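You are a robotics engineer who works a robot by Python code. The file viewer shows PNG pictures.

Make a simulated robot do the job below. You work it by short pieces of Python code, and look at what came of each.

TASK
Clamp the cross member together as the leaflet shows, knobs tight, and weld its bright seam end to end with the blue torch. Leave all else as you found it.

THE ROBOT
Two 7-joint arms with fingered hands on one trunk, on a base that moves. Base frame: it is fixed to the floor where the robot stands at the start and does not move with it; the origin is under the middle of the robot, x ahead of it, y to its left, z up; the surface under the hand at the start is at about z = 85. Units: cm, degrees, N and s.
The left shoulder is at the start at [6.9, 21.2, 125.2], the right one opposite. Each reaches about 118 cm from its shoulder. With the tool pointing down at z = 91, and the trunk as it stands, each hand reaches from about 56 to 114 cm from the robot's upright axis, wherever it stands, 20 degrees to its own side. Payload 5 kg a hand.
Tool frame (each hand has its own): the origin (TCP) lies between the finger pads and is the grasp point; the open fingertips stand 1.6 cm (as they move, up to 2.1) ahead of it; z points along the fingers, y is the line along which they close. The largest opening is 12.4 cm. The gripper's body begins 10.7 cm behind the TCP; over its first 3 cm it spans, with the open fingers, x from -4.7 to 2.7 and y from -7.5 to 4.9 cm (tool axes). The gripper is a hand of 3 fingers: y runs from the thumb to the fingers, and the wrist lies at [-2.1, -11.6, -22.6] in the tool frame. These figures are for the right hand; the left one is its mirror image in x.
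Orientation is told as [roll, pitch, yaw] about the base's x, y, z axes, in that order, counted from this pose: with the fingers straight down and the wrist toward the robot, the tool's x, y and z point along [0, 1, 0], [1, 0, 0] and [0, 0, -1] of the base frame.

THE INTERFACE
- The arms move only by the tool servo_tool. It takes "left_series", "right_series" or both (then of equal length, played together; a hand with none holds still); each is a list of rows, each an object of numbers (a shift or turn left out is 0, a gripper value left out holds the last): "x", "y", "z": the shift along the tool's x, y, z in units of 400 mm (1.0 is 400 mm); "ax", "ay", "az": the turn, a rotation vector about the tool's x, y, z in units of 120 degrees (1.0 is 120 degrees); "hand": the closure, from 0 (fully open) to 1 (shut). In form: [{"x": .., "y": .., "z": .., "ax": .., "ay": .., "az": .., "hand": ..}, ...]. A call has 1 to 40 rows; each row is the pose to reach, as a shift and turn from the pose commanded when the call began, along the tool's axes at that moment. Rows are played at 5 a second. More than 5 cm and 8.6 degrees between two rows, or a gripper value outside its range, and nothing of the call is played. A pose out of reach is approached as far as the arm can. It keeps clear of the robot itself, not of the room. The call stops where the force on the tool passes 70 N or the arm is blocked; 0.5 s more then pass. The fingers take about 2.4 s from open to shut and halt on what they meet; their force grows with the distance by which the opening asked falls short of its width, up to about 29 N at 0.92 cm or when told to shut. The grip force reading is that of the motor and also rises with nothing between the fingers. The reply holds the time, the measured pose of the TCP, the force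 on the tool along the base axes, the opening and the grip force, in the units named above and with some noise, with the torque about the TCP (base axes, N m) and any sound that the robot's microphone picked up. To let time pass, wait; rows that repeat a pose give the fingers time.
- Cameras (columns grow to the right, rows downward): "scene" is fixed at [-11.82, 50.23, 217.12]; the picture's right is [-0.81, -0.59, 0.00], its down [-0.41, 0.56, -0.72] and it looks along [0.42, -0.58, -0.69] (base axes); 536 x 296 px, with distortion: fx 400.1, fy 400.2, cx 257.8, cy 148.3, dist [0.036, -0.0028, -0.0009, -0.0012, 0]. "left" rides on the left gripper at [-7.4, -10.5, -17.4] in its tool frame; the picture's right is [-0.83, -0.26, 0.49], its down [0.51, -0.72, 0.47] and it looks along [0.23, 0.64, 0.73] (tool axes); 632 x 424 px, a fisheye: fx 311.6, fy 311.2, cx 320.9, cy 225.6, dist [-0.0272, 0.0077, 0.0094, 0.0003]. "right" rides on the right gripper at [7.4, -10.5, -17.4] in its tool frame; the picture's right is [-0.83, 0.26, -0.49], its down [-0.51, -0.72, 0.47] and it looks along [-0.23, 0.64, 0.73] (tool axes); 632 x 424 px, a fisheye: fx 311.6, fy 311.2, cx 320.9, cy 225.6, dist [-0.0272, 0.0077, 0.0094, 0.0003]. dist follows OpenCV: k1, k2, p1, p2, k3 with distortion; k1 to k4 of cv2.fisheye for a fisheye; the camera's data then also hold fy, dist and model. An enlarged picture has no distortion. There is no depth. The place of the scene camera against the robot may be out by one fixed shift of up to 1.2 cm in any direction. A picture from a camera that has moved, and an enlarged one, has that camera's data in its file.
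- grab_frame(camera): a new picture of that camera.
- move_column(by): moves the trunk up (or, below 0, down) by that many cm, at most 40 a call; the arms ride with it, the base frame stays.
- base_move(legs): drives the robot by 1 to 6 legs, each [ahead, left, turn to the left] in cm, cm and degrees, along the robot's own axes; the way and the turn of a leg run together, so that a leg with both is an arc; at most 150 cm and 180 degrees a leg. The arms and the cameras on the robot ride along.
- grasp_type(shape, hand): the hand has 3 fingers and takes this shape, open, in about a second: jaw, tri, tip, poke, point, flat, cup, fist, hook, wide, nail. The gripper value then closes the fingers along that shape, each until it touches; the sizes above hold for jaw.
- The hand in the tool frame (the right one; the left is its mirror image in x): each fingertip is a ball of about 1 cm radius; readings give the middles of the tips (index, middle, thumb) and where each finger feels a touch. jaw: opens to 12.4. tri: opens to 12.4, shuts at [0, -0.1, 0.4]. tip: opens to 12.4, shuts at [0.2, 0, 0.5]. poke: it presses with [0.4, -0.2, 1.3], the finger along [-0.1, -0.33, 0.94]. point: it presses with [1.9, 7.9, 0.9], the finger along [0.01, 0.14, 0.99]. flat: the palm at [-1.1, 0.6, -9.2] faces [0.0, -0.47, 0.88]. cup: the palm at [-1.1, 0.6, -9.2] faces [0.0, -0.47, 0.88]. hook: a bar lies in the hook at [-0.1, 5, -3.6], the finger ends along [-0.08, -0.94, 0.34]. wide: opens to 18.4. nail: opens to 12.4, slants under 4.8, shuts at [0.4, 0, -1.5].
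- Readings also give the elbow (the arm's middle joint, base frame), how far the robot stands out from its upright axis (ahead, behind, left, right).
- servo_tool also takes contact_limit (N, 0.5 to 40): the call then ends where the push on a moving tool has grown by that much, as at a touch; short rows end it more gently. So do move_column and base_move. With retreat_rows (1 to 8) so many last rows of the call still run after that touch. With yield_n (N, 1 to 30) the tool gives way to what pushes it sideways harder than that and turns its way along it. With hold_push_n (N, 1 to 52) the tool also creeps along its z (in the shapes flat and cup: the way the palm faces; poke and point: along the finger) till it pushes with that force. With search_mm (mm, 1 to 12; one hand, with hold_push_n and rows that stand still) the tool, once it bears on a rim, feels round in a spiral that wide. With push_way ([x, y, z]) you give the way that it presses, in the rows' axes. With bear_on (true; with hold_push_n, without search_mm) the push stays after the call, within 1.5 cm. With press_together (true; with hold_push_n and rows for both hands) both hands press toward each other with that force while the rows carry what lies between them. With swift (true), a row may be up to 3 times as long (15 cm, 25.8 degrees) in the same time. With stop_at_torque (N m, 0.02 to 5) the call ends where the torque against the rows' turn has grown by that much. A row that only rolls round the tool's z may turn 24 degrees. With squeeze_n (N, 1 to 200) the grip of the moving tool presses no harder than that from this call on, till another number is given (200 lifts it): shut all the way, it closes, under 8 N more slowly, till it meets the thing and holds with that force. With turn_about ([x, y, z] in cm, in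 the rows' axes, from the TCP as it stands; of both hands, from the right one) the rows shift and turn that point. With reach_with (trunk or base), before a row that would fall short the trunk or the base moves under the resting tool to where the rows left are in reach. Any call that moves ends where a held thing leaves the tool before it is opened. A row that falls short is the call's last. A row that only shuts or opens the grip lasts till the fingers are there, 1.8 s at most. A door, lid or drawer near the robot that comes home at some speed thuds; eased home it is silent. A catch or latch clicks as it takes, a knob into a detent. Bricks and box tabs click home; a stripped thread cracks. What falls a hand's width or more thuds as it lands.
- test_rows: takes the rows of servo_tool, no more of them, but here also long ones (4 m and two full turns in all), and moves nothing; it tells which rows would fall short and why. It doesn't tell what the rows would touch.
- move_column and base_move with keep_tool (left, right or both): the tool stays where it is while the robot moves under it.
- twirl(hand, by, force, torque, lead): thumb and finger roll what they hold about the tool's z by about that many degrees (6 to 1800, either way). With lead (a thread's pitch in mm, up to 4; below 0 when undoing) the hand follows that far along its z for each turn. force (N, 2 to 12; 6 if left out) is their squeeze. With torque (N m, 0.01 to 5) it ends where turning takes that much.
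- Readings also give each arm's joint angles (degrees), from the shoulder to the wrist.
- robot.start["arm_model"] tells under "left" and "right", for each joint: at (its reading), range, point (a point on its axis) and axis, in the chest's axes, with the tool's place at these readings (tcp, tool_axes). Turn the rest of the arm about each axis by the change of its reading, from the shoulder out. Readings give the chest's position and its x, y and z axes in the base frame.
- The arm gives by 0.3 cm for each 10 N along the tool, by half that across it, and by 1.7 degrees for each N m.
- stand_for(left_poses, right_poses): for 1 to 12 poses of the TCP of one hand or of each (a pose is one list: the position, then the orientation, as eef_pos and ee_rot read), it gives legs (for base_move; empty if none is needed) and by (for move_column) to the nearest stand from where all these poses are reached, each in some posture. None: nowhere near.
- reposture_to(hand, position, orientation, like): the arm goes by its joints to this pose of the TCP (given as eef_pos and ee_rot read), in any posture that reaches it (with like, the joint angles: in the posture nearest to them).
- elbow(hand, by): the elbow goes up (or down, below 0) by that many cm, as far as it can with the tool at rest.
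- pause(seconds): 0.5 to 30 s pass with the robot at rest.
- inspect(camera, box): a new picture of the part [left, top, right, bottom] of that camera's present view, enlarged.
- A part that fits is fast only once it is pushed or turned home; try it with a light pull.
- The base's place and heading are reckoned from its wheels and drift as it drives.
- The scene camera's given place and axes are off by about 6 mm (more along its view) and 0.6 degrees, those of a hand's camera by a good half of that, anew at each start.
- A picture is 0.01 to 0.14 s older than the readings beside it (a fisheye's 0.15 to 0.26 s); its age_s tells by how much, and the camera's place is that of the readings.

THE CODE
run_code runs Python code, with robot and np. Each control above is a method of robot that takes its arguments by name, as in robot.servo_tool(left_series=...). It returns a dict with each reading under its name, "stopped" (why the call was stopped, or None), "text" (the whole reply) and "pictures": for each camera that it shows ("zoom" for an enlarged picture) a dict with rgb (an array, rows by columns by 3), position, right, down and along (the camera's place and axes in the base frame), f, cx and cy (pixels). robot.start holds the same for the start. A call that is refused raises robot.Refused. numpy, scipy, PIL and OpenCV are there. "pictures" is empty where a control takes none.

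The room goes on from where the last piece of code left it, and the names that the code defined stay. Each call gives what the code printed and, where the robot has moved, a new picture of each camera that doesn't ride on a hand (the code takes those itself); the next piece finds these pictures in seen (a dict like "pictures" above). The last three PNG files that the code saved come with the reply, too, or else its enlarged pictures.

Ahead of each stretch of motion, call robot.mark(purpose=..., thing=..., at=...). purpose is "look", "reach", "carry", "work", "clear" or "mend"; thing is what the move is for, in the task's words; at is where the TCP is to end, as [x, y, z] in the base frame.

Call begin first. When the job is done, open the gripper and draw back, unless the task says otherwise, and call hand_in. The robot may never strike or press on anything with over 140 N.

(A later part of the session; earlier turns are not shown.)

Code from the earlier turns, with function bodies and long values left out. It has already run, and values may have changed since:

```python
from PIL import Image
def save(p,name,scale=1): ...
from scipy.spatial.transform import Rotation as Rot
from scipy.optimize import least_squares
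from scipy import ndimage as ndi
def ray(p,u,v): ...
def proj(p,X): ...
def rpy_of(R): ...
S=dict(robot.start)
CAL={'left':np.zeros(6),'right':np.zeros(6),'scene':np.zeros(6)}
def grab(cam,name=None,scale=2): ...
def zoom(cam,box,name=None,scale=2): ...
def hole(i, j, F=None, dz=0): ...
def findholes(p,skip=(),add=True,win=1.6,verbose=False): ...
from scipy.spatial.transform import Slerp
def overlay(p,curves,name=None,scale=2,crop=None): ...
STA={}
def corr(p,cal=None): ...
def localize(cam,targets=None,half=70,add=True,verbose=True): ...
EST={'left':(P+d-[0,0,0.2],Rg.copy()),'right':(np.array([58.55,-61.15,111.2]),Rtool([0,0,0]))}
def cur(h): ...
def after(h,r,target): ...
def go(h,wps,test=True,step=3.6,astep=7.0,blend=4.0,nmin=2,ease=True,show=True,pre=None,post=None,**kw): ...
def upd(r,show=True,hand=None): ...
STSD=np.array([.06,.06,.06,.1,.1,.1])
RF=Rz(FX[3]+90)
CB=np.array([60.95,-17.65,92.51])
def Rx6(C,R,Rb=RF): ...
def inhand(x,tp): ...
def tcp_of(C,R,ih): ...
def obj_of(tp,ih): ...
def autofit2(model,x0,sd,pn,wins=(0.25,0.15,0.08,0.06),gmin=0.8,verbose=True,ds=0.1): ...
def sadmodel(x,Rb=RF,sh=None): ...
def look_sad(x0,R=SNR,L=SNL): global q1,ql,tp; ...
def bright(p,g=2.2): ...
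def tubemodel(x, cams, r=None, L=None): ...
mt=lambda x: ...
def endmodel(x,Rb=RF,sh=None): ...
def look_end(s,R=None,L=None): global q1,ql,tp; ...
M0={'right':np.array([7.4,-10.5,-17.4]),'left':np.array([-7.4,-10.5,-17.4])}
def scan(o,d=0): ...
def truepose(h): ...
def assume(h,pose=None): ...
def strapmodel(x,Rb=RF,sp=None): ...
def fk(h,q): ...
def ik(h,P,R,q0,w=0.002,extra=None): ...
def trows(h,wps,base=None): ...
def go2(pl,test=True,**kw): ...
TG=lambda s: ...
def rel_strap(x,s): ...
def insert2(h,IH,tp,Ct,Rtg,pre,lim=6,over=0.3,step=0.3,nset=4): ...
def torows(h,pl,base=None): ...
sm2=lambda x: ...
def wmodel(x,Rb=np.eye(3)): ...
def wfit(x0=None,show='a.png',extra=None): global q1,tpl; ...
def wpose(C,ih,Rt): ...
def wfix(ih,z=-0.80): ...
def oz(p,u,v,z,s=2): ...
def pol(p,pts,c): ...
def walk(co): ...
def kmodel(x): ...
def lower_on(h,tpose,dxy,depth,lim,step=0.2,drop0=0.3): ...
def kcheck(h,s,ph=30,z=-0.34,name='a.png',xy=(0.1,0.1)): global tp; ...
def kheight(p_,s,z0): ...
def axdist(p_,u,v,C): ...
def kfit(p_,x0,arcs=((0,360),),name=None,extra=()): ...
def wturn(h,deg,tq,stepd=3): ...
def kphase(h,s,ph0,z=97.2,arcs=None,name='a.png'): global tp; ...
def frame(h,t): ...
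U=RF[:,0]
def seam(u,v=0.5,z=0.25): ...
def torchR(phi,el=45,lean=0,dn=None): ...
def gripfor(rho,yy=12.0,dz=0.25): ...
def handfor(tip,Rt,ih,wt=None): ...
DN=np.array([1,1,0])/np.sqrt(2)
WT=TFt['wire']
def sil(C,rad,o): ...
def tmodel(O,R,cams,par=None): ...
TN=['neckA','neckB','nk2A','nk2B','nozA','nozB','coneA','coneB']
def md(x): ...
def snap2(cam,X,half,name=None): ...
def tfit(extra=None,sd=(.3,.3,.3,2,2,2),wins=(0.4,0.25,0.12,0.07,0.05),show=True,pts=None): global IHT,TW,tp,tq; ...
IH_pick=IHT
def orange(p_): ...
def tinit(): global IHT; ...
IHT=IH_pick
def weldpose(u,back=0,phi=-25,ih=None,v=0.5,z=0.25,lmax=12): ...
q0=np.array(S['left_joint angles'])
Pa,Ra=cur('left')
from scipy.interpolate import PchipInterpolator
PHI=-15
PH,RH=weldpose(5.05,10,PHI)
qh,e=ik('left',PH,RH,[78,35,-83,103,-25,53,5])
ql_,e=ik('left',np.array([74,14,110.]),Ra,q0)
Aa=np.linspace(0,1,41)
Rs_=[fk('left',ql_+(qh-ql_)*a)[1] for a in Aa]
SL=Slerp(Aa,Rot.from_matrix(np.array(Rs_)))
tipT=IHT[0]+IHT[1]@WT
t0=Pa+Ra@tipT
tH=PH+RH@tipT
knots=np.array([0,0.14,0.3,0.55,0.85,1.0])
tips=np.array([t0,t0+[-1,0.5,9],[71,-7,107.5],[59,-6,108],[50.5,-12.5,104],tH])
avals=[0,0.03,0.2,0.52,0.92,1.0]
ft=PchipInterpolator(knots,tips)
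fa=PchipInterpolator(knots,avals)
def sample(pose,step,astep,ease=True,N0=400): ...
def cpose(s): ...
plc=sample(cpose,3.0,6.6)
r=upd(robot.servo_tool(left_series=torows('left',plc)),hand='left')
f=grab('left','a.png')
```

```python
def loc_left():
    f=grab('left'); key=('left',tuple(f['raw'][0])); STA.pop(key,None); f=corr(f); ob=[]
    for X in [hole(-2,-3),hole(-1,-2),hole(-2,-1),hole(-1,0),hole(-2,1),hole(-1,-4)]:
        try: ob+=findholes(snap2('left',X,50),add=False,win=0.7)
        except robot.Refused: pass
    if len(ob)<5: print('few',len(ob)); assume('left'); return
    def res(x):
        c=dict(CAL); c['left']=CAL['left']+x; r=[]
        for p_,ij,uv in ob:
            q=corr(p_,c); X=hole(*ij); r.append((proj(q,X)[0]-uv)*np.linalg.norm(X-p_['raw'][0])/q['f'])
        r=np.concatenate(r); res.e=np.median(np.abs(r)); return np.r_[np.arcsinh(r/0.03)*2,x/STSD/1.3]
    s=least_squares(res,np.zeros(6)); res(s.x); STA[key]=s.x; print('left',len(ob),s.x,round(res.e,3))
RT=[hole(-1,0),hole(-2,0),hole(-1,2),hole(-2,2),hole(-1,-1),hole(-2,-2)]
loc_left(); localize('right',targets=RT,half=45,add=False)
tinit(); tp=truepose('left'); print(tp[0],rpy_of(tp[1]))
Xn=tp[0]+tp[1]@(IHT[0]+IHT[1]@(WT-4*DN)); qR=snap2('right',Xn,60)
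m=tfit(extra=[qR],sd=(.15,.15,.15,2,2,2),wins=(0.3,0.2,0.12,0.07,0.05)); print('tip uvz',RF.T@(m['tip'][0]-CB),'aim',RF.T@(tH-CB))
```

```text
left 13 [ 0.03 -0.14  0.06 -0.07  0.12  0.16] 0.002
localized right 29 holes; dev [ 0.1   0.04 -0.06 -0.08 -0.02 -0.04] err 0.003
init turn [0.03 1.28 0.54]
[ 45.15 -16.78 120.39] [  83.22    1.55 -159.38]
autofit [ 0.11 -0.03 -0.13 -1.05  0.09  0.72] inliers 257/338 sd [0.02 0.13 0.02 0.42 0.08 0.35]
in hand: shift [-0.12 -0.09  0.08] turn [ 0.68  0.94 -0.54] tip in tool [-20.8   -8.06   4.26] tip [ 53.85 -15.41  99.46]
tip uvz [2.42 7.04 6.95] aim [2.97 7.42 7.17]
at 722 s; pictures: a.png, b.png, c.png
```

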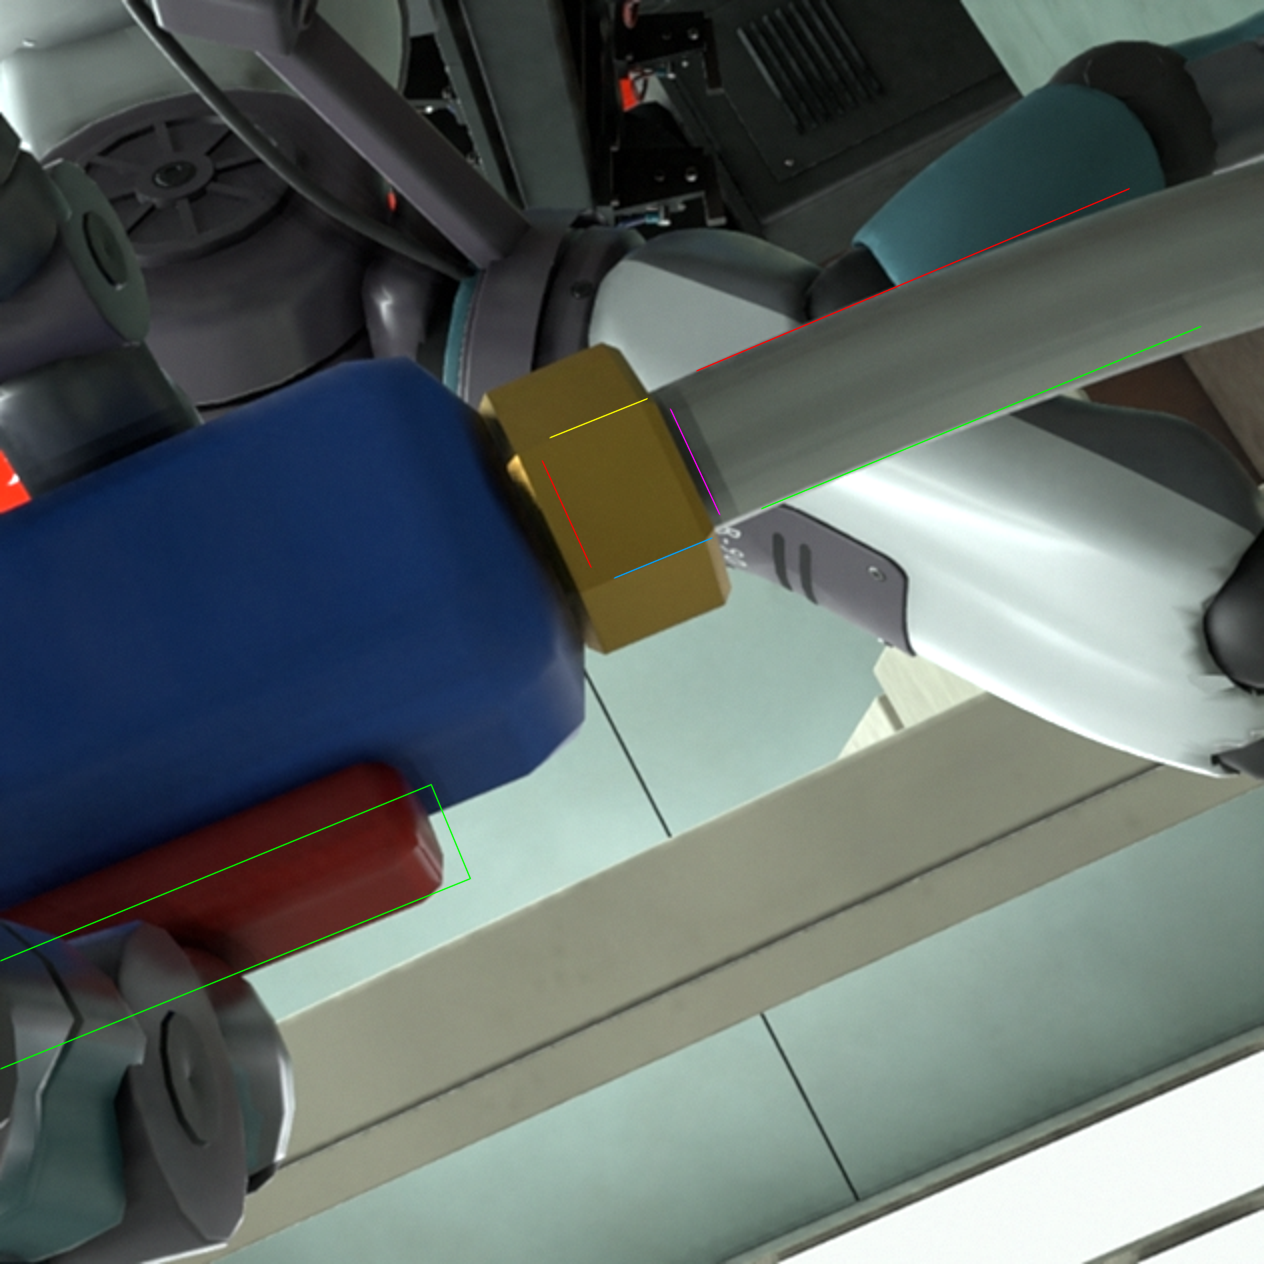

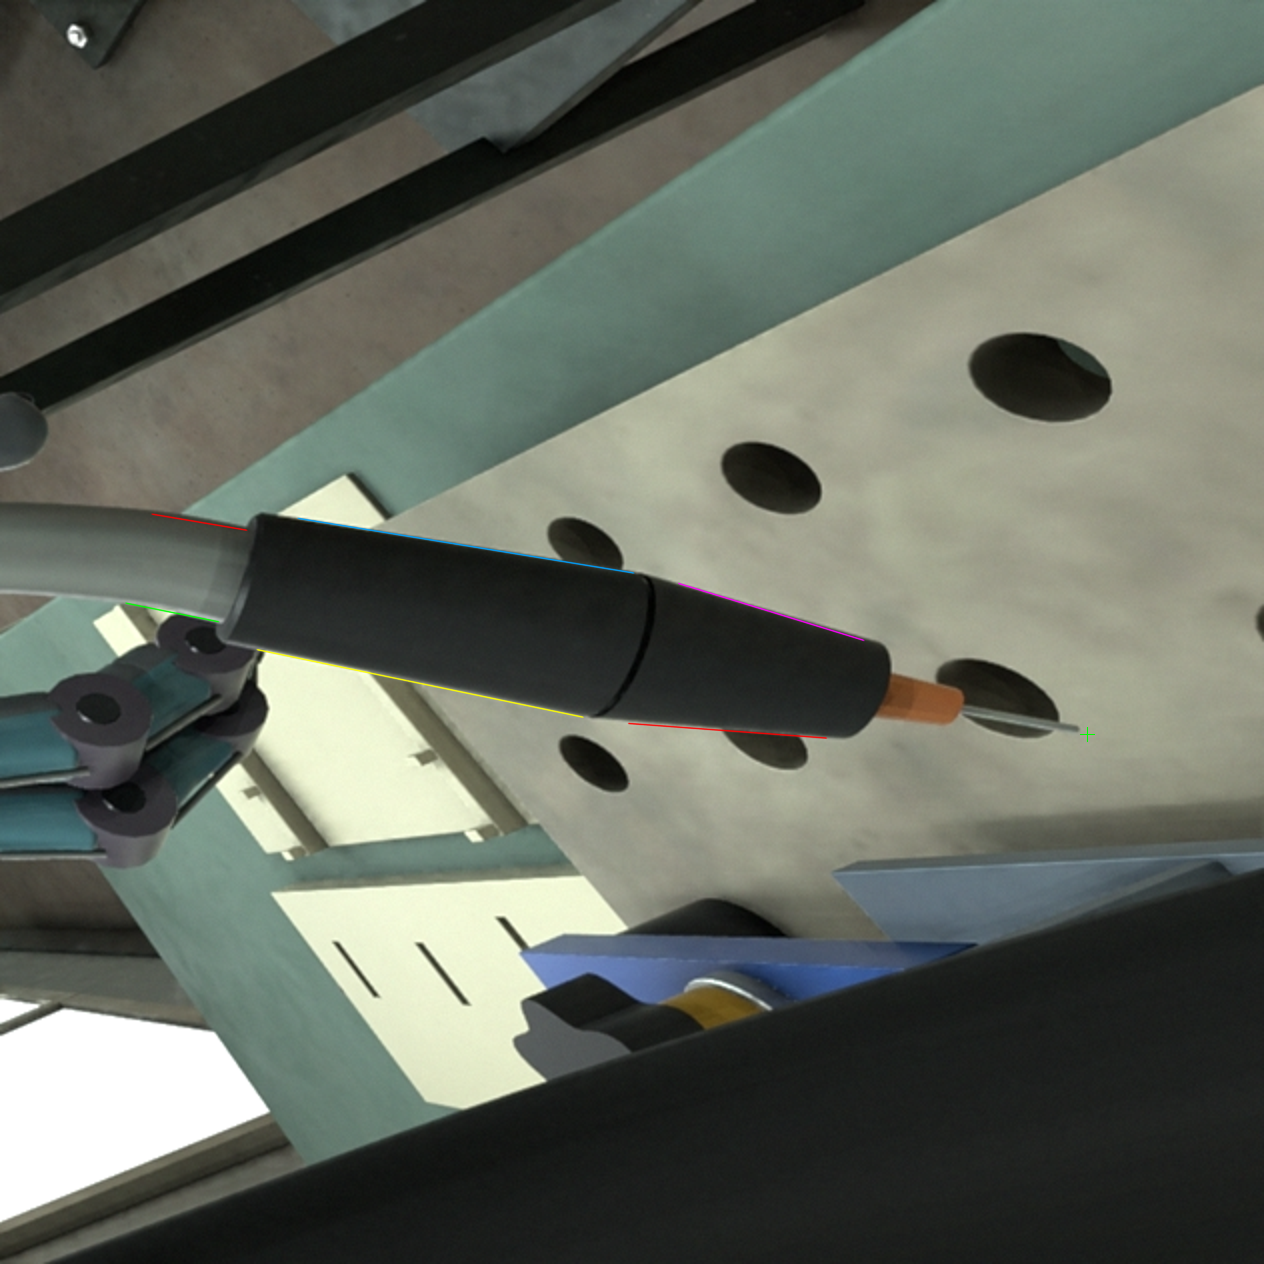

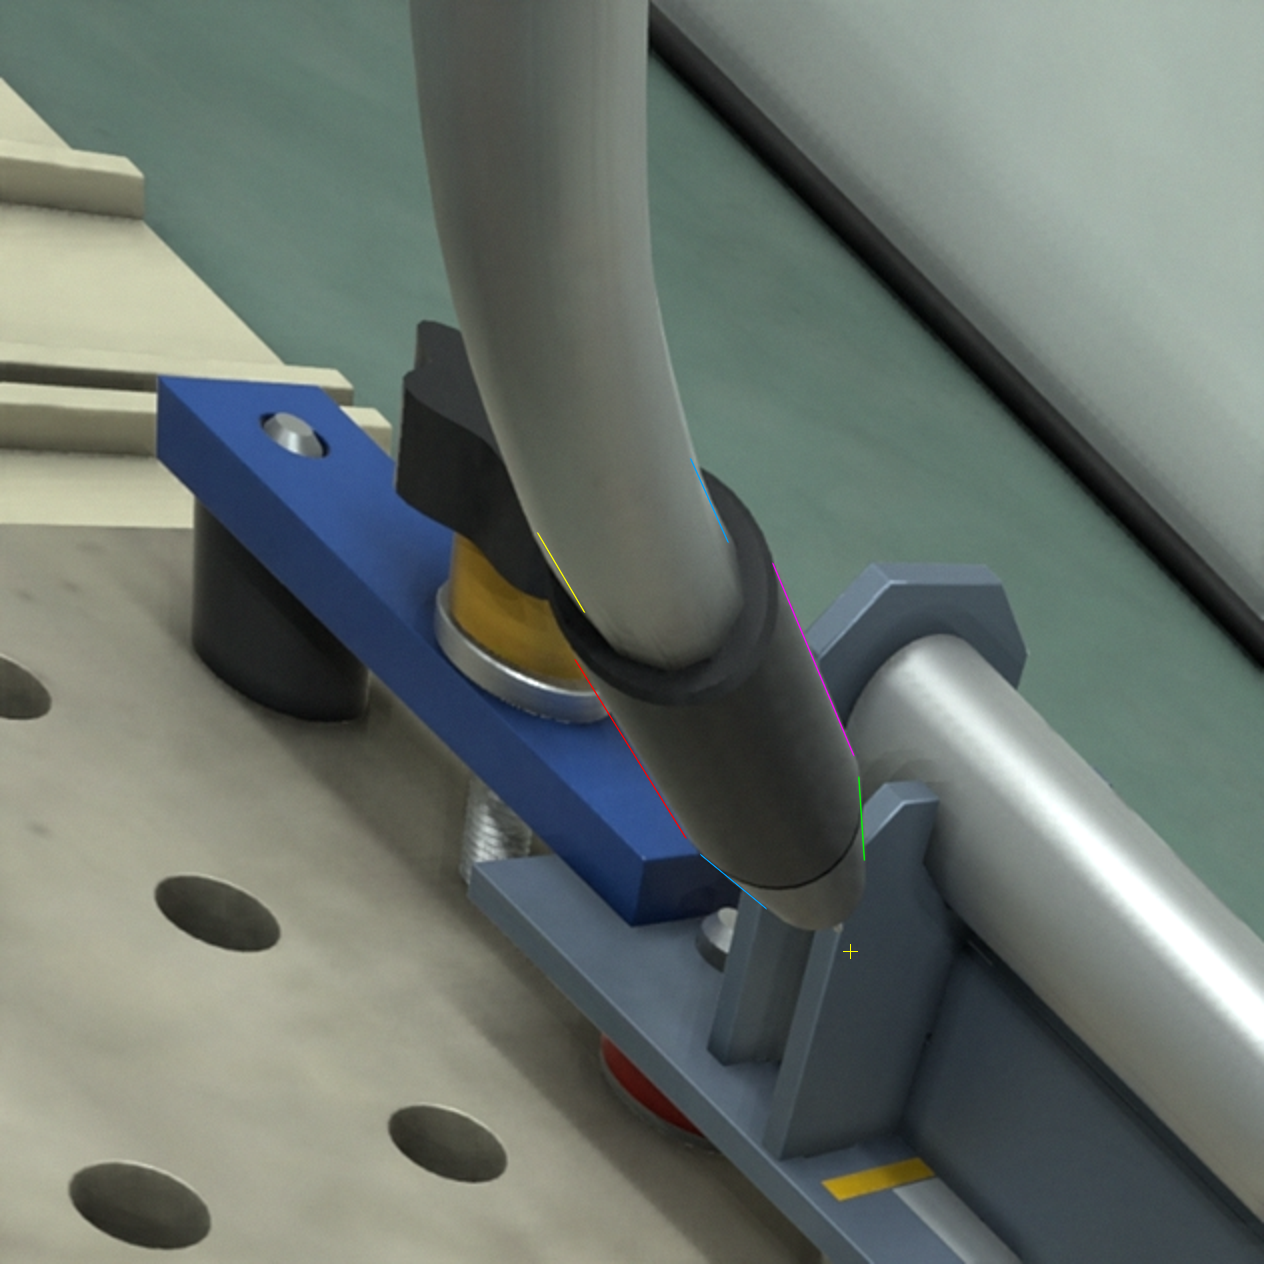

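```python
def tip_from_left(u,v,m):
    o,d=ray(corr(tq[1]),(u+.5)/2-.5,(v+.5)/2-.5); X=m['tip'][0]; return o+d*((X-o)@d)/(d@d)
Xt=tip_from_left(1078,729,m); print(Xt-m['tip'][0]); IHT=(IHT[0]+tp[1].T@(Xt-m['tip'][0]),IHT[1])
VV,ZZ,UE=0.56,0.21,5.2
def wp(u,back=0,du=0):
    P,R=weldpose(u,back,PHI,IHT,VV,ZZ); return P+du*U,R
EST['left']=tp; Ph,Rh=wp(UE,4.0,-0.6)
robot.mark(purpose='carry',thing='blue torch',at=[float(v) for v in Ph])
r=go('left',[(Ph,Rh)],step=1.0); print(r['stopped'],S['left_joint angles'])
loc_left(); localize('right',targets=RT,half=45,add=False); tp=truepose('left')
Xn=tp[0]+tp[1]@(IHT[0]+IHT[1]@(WT-3*DN)); qR=snap2('right',Xn,45); IH0=IHT
m=tfit(extra=[qR],sd=(.15,.15,.15,2,2,2),wins=(0.3,0.2,0.12,0.07,0.05)); print('tip uvz',RF.T@(m['tip'][0]-CB),'aim',RF.T@(Ph+Rh@(IH0[0]+IH0[1]@WT)-CB))
```

```text
[-0.07 -0.03  0.01]
left pos [49.31, -16.22, 116.37] rot [80.9, 1.3, -159.4] F [0.2, 0.7, -5.0] T [-0.04, 0.07, 0.04] w 3.49 gf 28.6 elb [40.31, 49.65, 132.98] | t 724.4
   > left_touch: [[-1.23, 2.02, 0.5], [1.31, 2.09, 0.57], [0.09, -2.4, 0.37]]
None [97.1, 40.7, -103.8, 117.8, -3.2, 27.9, -7.9]
left 18 [ 0.11 -0.1  -0.05  0.08  0.08  0.14] 0.002
localized right 29 holes; dev [ 0.08  0.03 -0.06 -0.07 -0.01 -0.03] err 0.003
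autofit [-0.01  0.04 -0.16 -0.73  0.18  1.12] inliers 267/340 sd [0.02 0.13 0.02 0.42 0.09 0.35]
in hand: shift [-0.16  0.   -0.02] turn [ 1.05  0.6  -0.6 ] tip in tool [-20.99  -7.85   4.3 ] tip [ 57.5  -13.95  95.32]
tip uvz [3.78 3.36 2.81] aim [3.77 3.33 2.98]
at 724 s; pictures: scene, a.png, b.png, c.png
```

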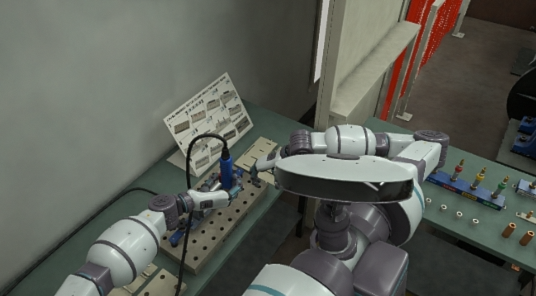

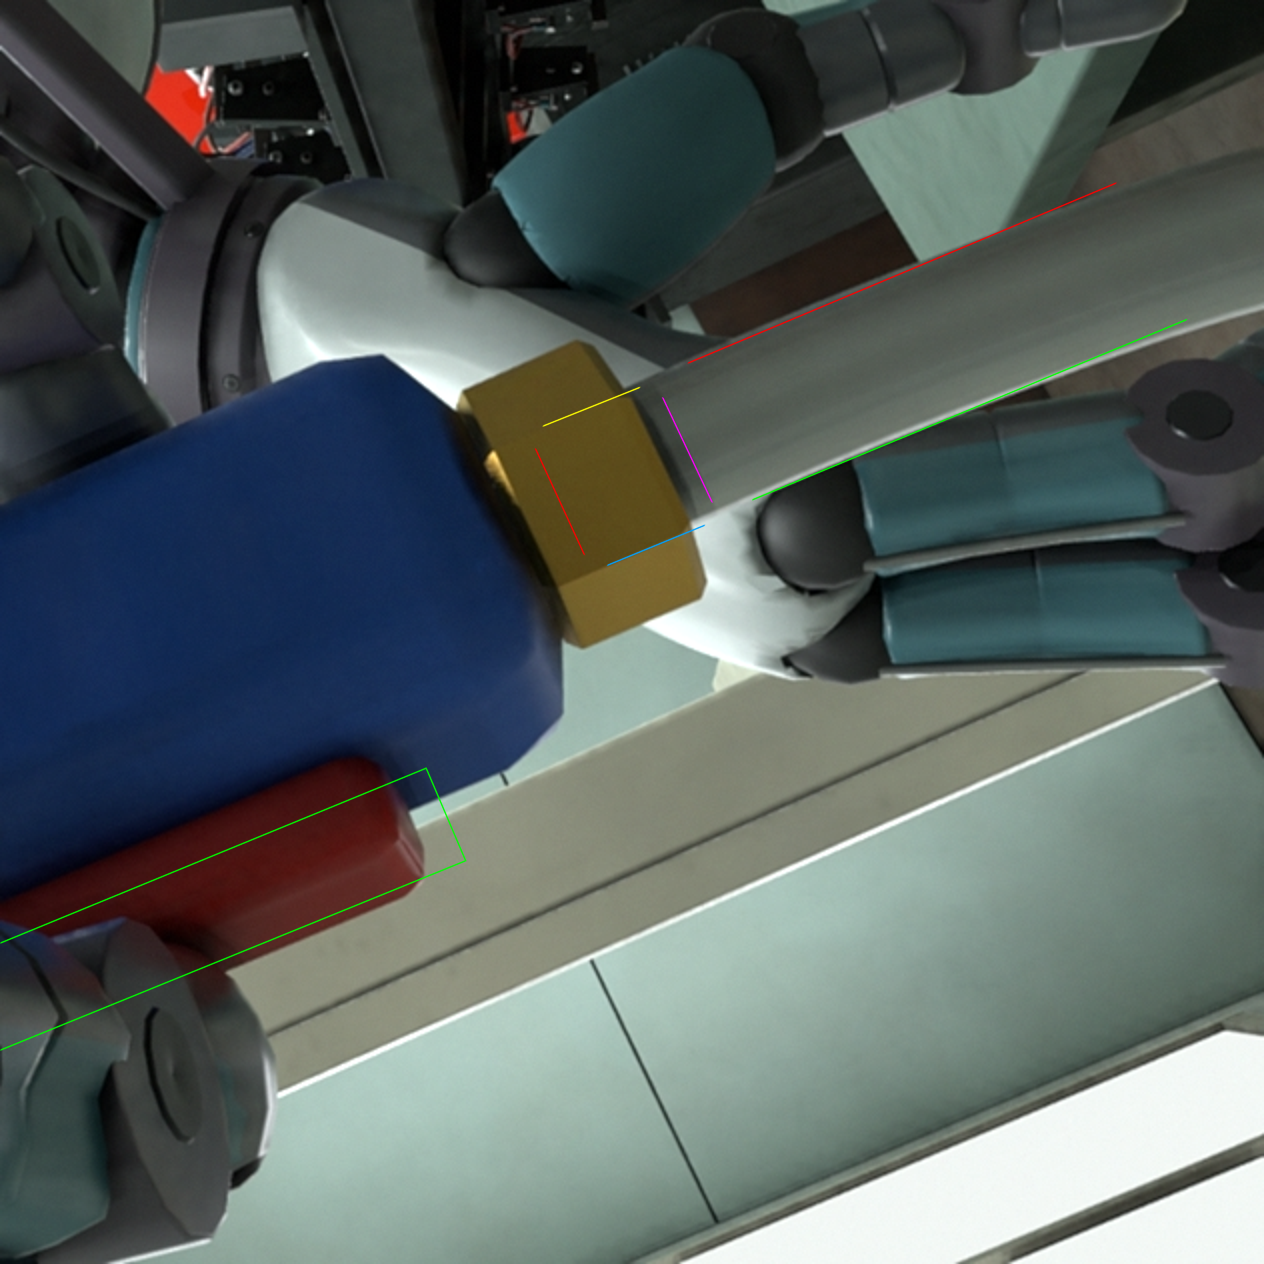

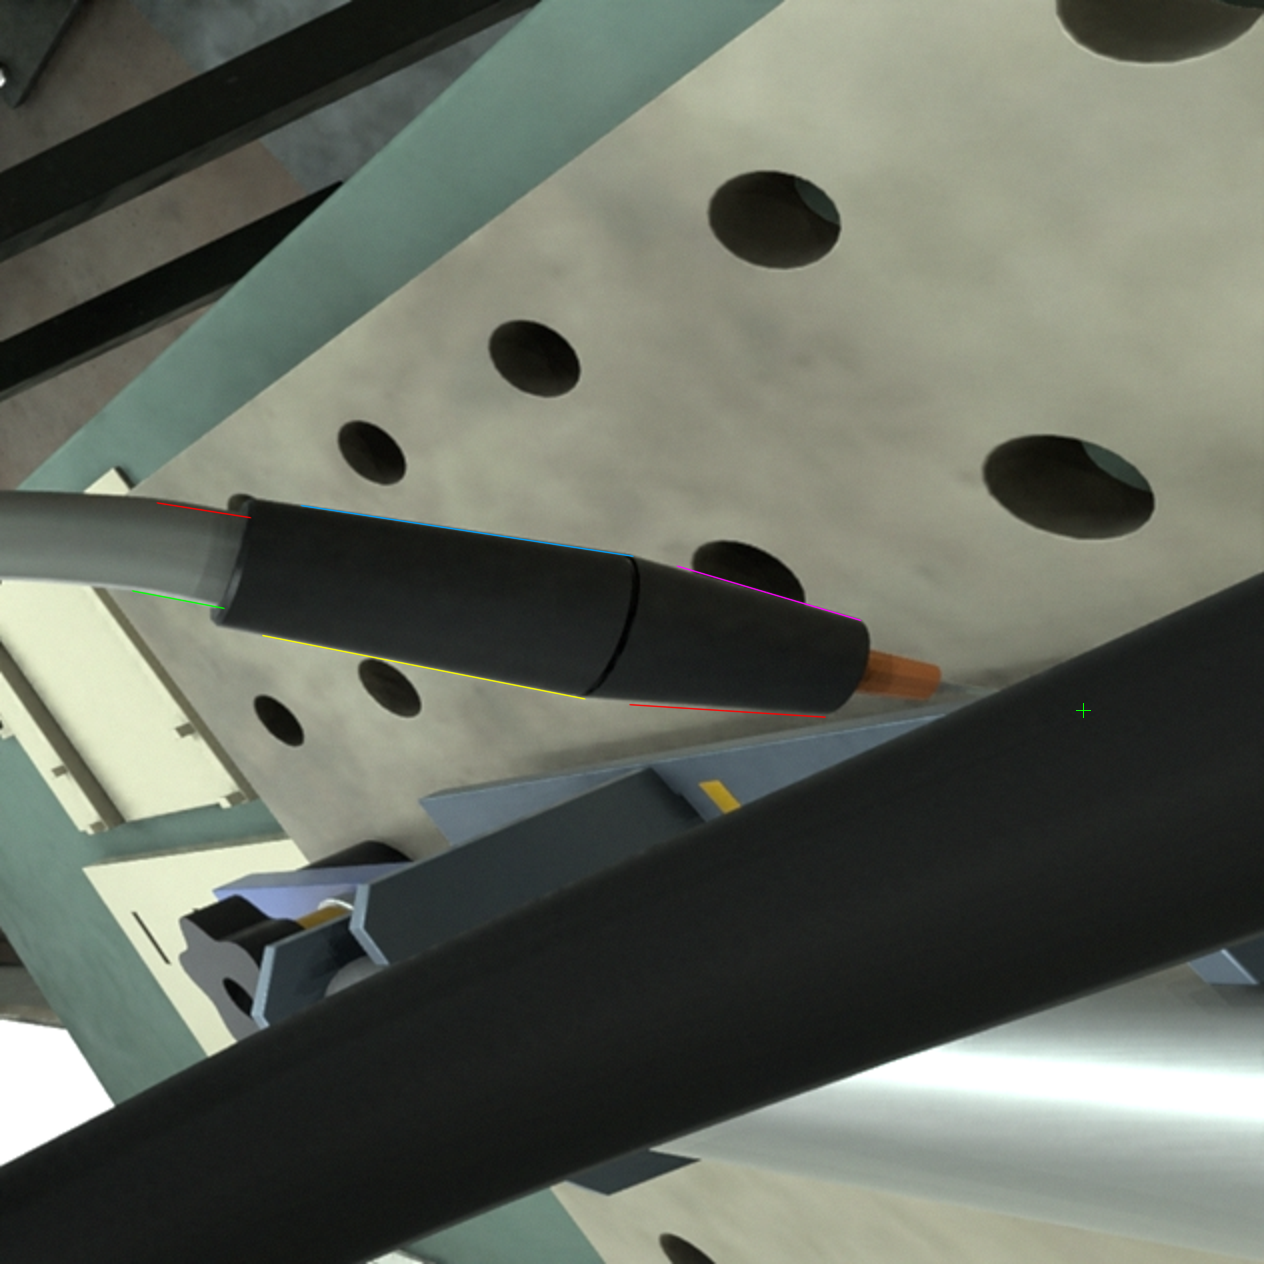

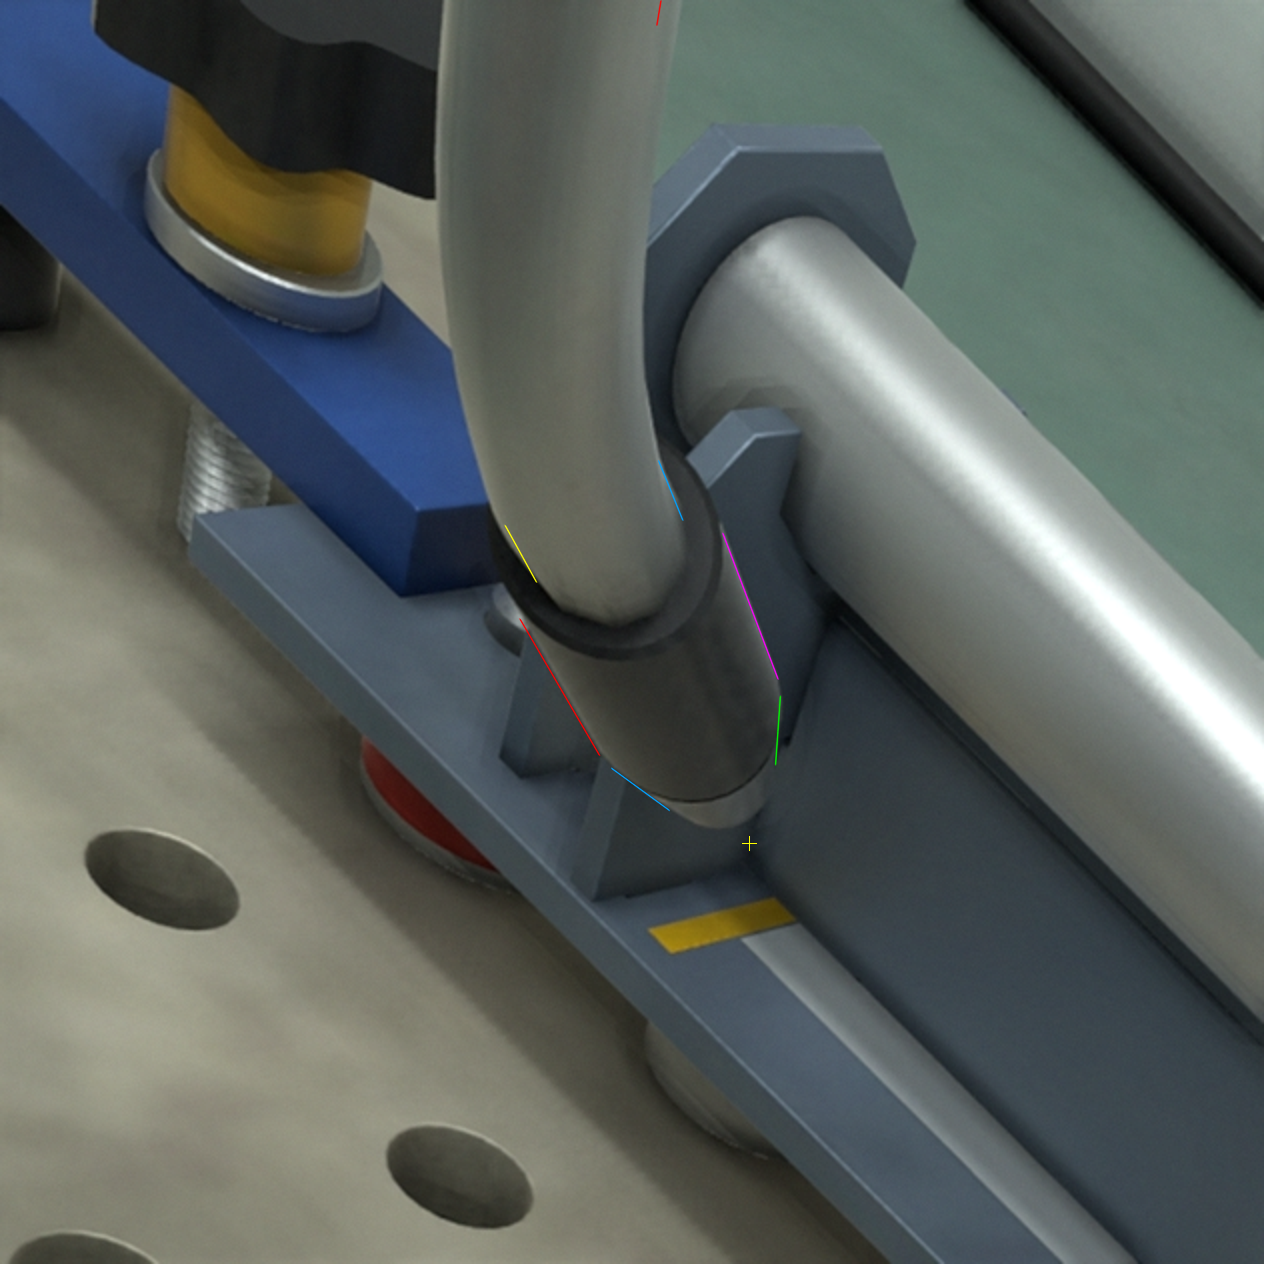

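```python
O2,R2=TW; dW=R2@DN; pW=np.cross(dW,m['cu'][0]-corr(tq[1])['position']); pW/=np.linalg.norm(pW)
uvm=np.array([(939+.5)/2-.5,(682+.5)/2-.5])
s=least_squares(lambda x:proj(corr(tq[1]),m['cu'][0]+x[0]*dW+x[1]*pW)[0]-uvm,[0,0]); sh=s.x[0]*dW+s.x[1]*pW; print(s.x)
Xt=m['tip'][0]+sh; print('tip uvz',RF.T@(Xt-CB),'in tool',tp[1].T@(Xt-tp[0]),'before',IH0[0]+IH0[1]@WT,'dir uvz',RF.T@dW)
IHT=(IHT[0]+tp[1].T@sh,IHT[1]); m2=tmodel(O2+sh,R2,[corr(q_)['position'] for q_ in tq])
overlay(bright(tq[2],1.5),[m2[n+'2'] for n in TN[2:]]+[m2['tip'],np.array([seam(-5,0.27,0),seam(5.05,0.27,0)]),np.array([seam(-5,1.25,0),seam(5.05,1.25,0)])],'a.png')
# keep the present orientation as the start; only the tip point matters
print('pose now',tp[0],rpy_of(tp[1]),'wanted',wp(UE,4,-0.6)[0],rpy_of(wp(UE,4,-0.6)[1]))
qq=np.array(S['left_joint angles'])
for u in (5.2,2.6,0,-2.6,-5.2):
    P,R=wp(u); qq,e=ik('left',P,R,qq); print(u,P.round(1),qq.round(),round(e,3),'cam',(P+R@M0['left']).round(1))
```

```text
[-0.18  0.04]
tip uvz [3.76 3.51 2.91] in tool [-20.89  -7.7    4.26] before [-20.79  -7.98   4.26] dir uvz [ 0.22 -0.68 -0.7 ]
pose now [ 49.31 -16.02 116.52] [  80.98    1.45 -159.34] wanted [ 49.42 -16.07 116.55] [  80.27    1.78 -160.91]
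5.2 [ 52.1 -14.6 113.8] [  96.   40. -105.  112.   -4.   34.   -9.] 0.0 cam [ 56.2   6.3 109.8]
2.6 [ 52.1 -15.1 113.8] [  93.   39. -102.  109.   -3.   41.  -13.] 0.0 cam [ 57.6   5.1 108.4]
0 [ 52.2 -15.4 113.7] [  90.   38. -100.  104.   -2.   48.  -17.] 0.0 cam [ 59.2   3.8 106.8]
-2.6 [ 52.5 -15.8 113.5] [ 87.  35. -98. 100.  -1.  56. -20.] 0.0 cam [ 60.9   2.2 105.1]
-5.2 [ 52.9 -16.4 113.1] [ 85.  32. -97.  94.  -1.  63. -23.] 0.0 cam [ 62.6   0.4 103.4]
at 724 s; pictures: a.png
```

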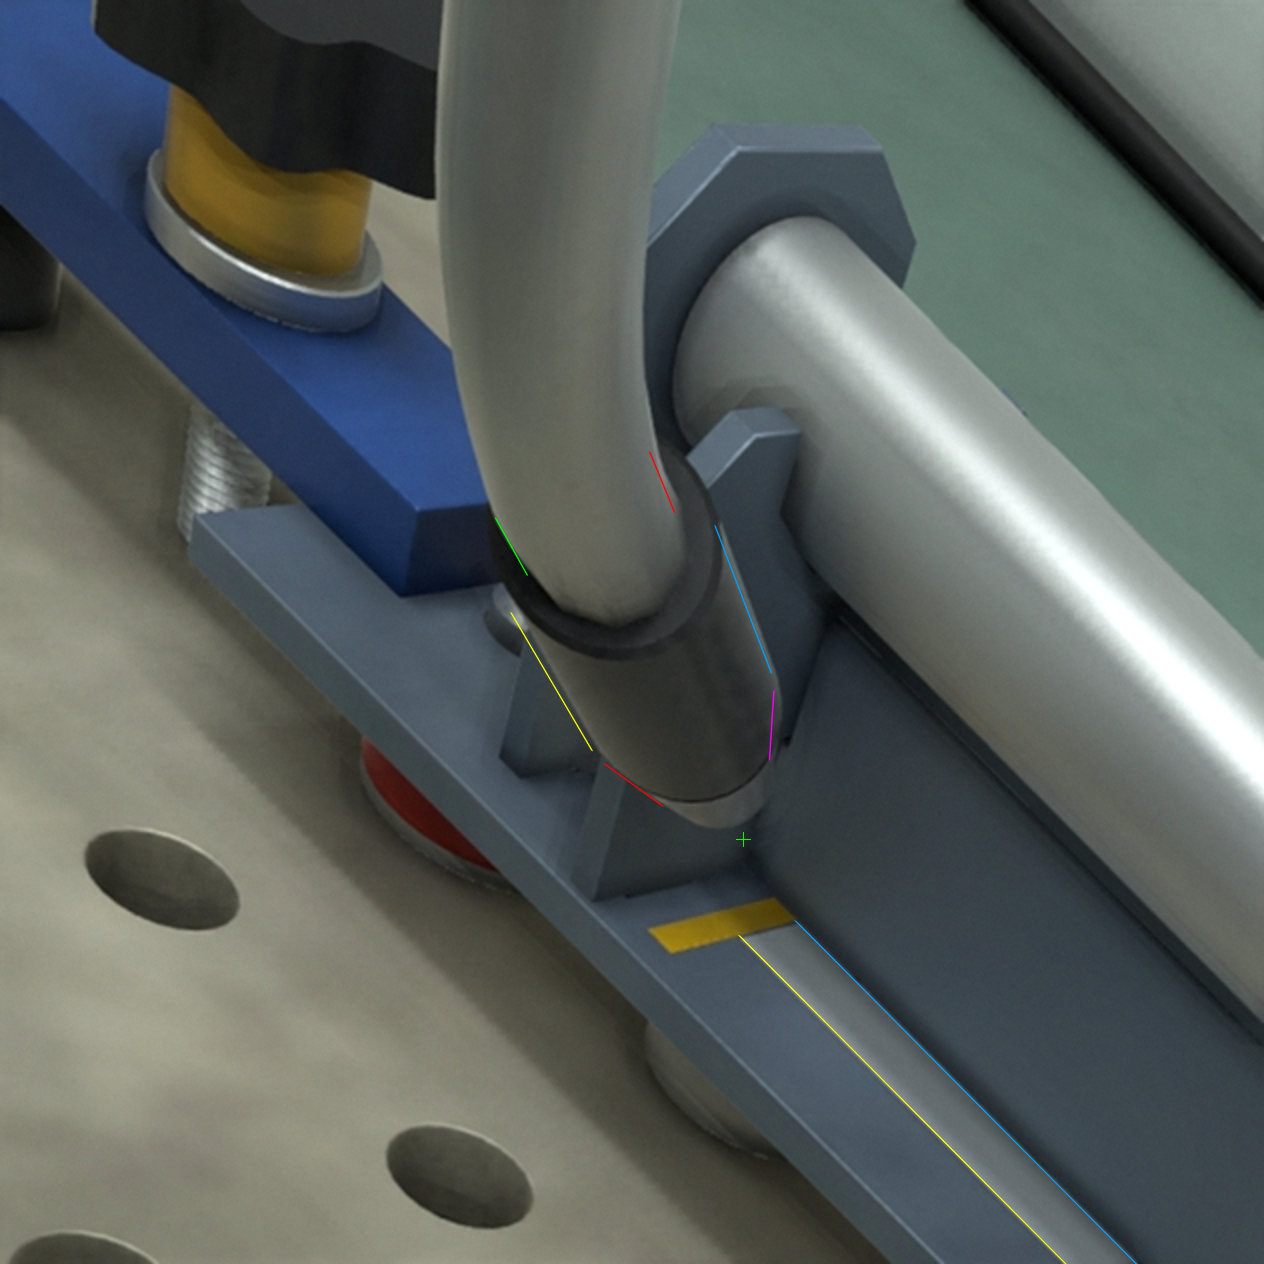

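```python
f_prev=f; f_now=grab('left')
def crop(p_,b,s=8): return np.array(Image.fromarray(bright(p_,1.8)['rgb'][b[1]:b[3],b[0]:b[2]]).resize(((b[2]-b[0])*s,(b[3]-b[1])*s),Image.BICUBIC))
b=(520,205,632,265); Image.fromarray(np.vstack([crop(f_prev,b),crop(f_now,b)])).save('a.png')
b=(330,230,442,320); Image.fromarray(np.vstack([crop(f_prev,b,7),crop(f_now,b,7)])).save('b.png')
for p_ in (f_prev,f_now):
    print([(a,c.round(2)) for a,c in orange(p_) if c[0]>590 and 230<c[1]<270])
    Mr=np.stack(p_['raw'][1:],1); print((p_['Rt'].T@Mr).round(4).tolist(),p_['Rt'].T@(p_['raw'][0]-p_['Pt']))
```

```text
[(20, array([610.35, 247.8 ]))]
[[-0.8301, 0.5064, 0.2333], [-0.2618, -0.7234, 0.6389], [0.4922, 0.4692, 0.7331]] [ -7.48 -10.46 -17.67]
[(18, array([608.39, 245.28]))]
[[-0.8309, 0.506, 0.2318], [-0.2609, -0.722, 0.6408], [0.4916, 0.472, 0.7319]] [ -7.39 -10.47 -17.57]
at 724 s; pictures: a.png, b.png
```

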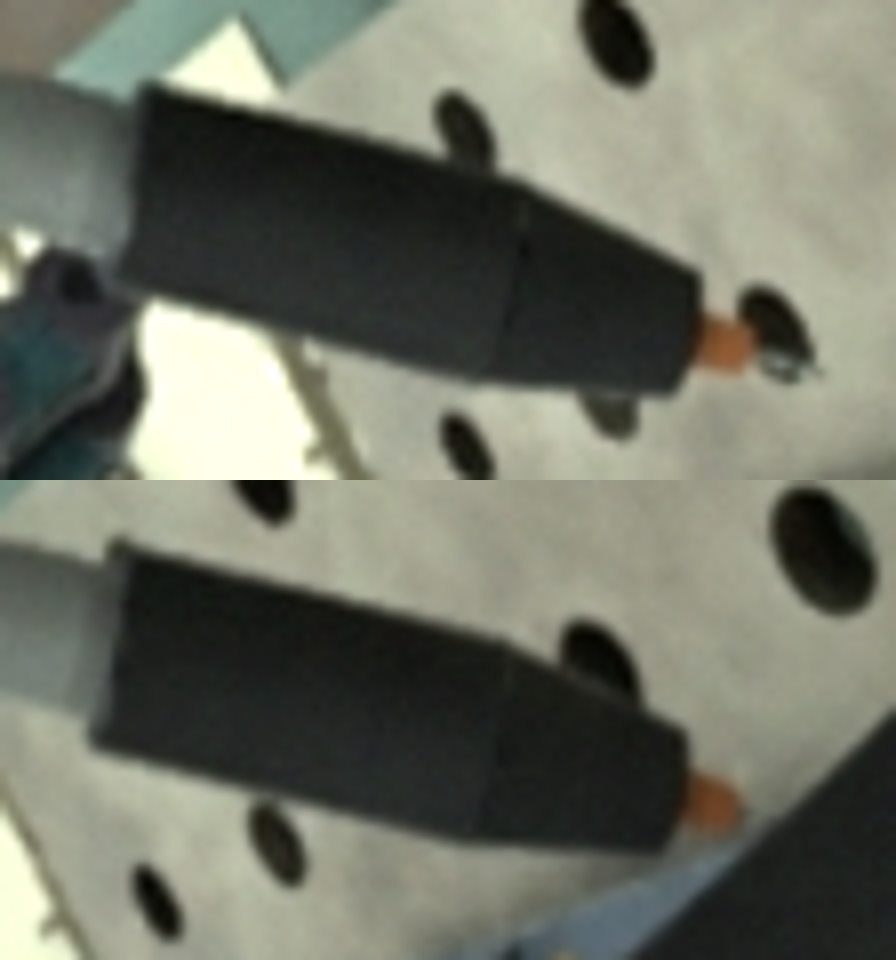

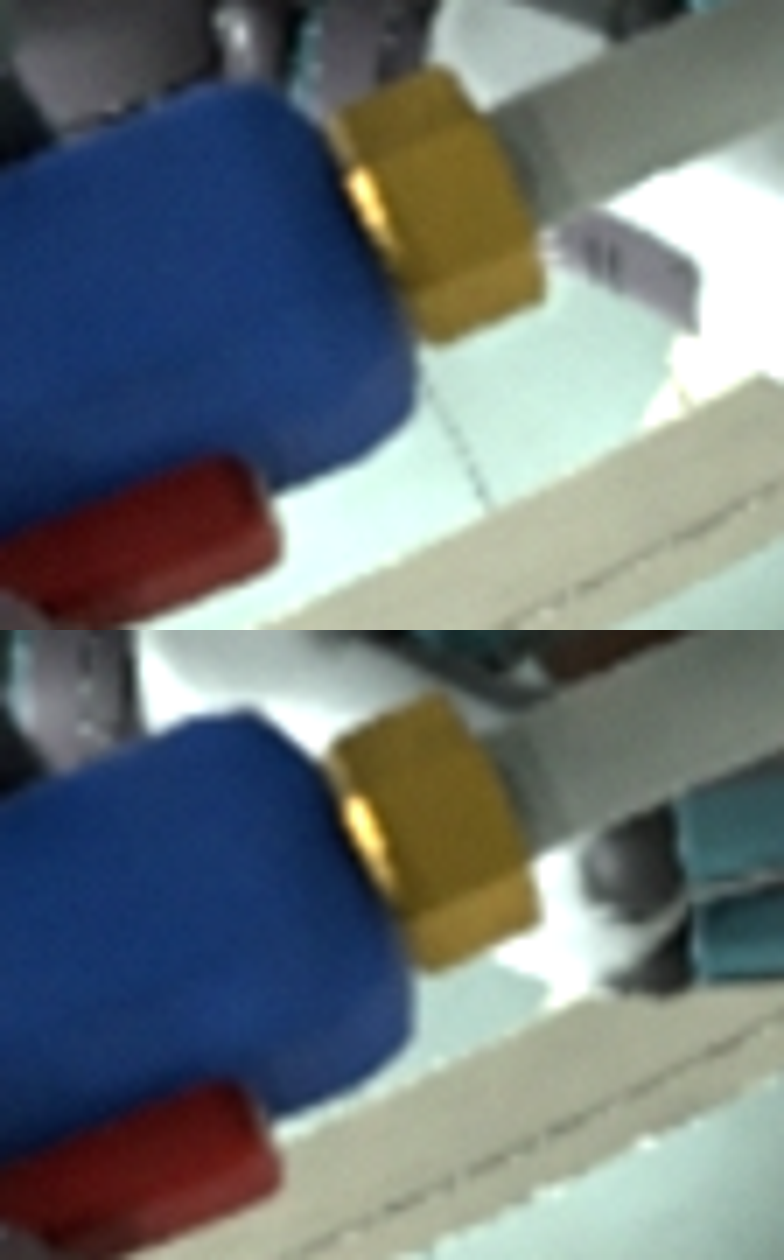

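```python
BOX=[570,210,632,280]
def cupix():
    z=zoom('left',BOX); bl=orange(z)[0]; o,d=ray(dict(z,position=z['raw'][0],right=z['raw'][1],down=z['raw'][2],along=z['raw'][3]),*bl[1]); return bl,z
b0,z0=cupix(); r=upd(robot.pause(seconds=4),hand='left'); b1,z1=cupix(); print(b0,b1,z0['f'],S['left_fingertips'])
save(z1,'a.png',1)
```

```text
left pos [49.3, -16.22, 116.38] rot [80.9, 1.3, -159.4] F [0.03, 0.06, -4.51] T [-0.03, 0.04, 0.01] w 3.5 gf 29.1 elb [40.31, 49.65, 132.98] | t 728.4
   > left_touch: [[-1.21, 2.11, 0.55], [1.21, 2.07, 0.56], [0.0, -2.37, 0.43]]
(1927, array([345.06, 306.45])) (969, array([339.97, 301.41])) 1120.9 [[-1.18, 2.82, 0.56], [1.27, 2.81, 0.51], [-0.04, -3.15, 0.31]]
at 728 s; pictures: scene, a.png
```

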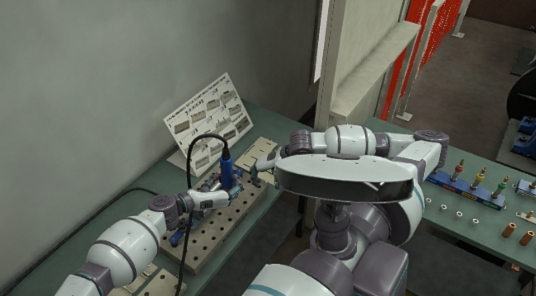

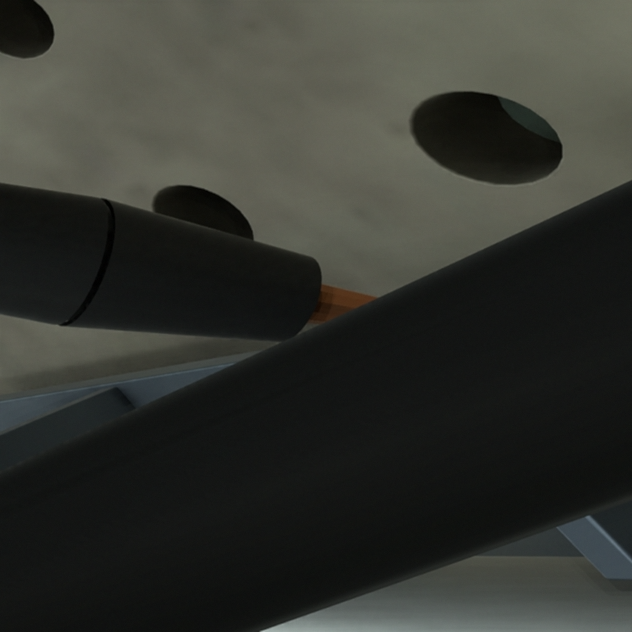

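```python
a0=bright(z0,2)['rgb']; a1=bright(z1,2)['rgb']
bl=np.stack([a0[...,1],a1[...,1],a1[...,1]],-1)
Image.fromarray(bl[150:380,0:460]).resize((1380,690),Image.BICUBIC).save('a.png')
qR2=snap2('right',Xn,45); g0=bright(qR,1.5)['rgb'][...,1]; g1=bright(qR2,1.5)['rgb'][...,1]
Image.fromarray(np.stack([g0,g1,g1],-1)[150:500,200:480]).resize((1120,1400),Image.BICUBIC).save('b.png'); print(qR['cx'],qR2['cx'],qR['along'],qR2['along'])
```

```text
818.1 816.6 [ 0.69 -0.01 -0.73] [ 0.68 -0.01 -0.73]
at 728 s; pictures: a.png, b.png
```

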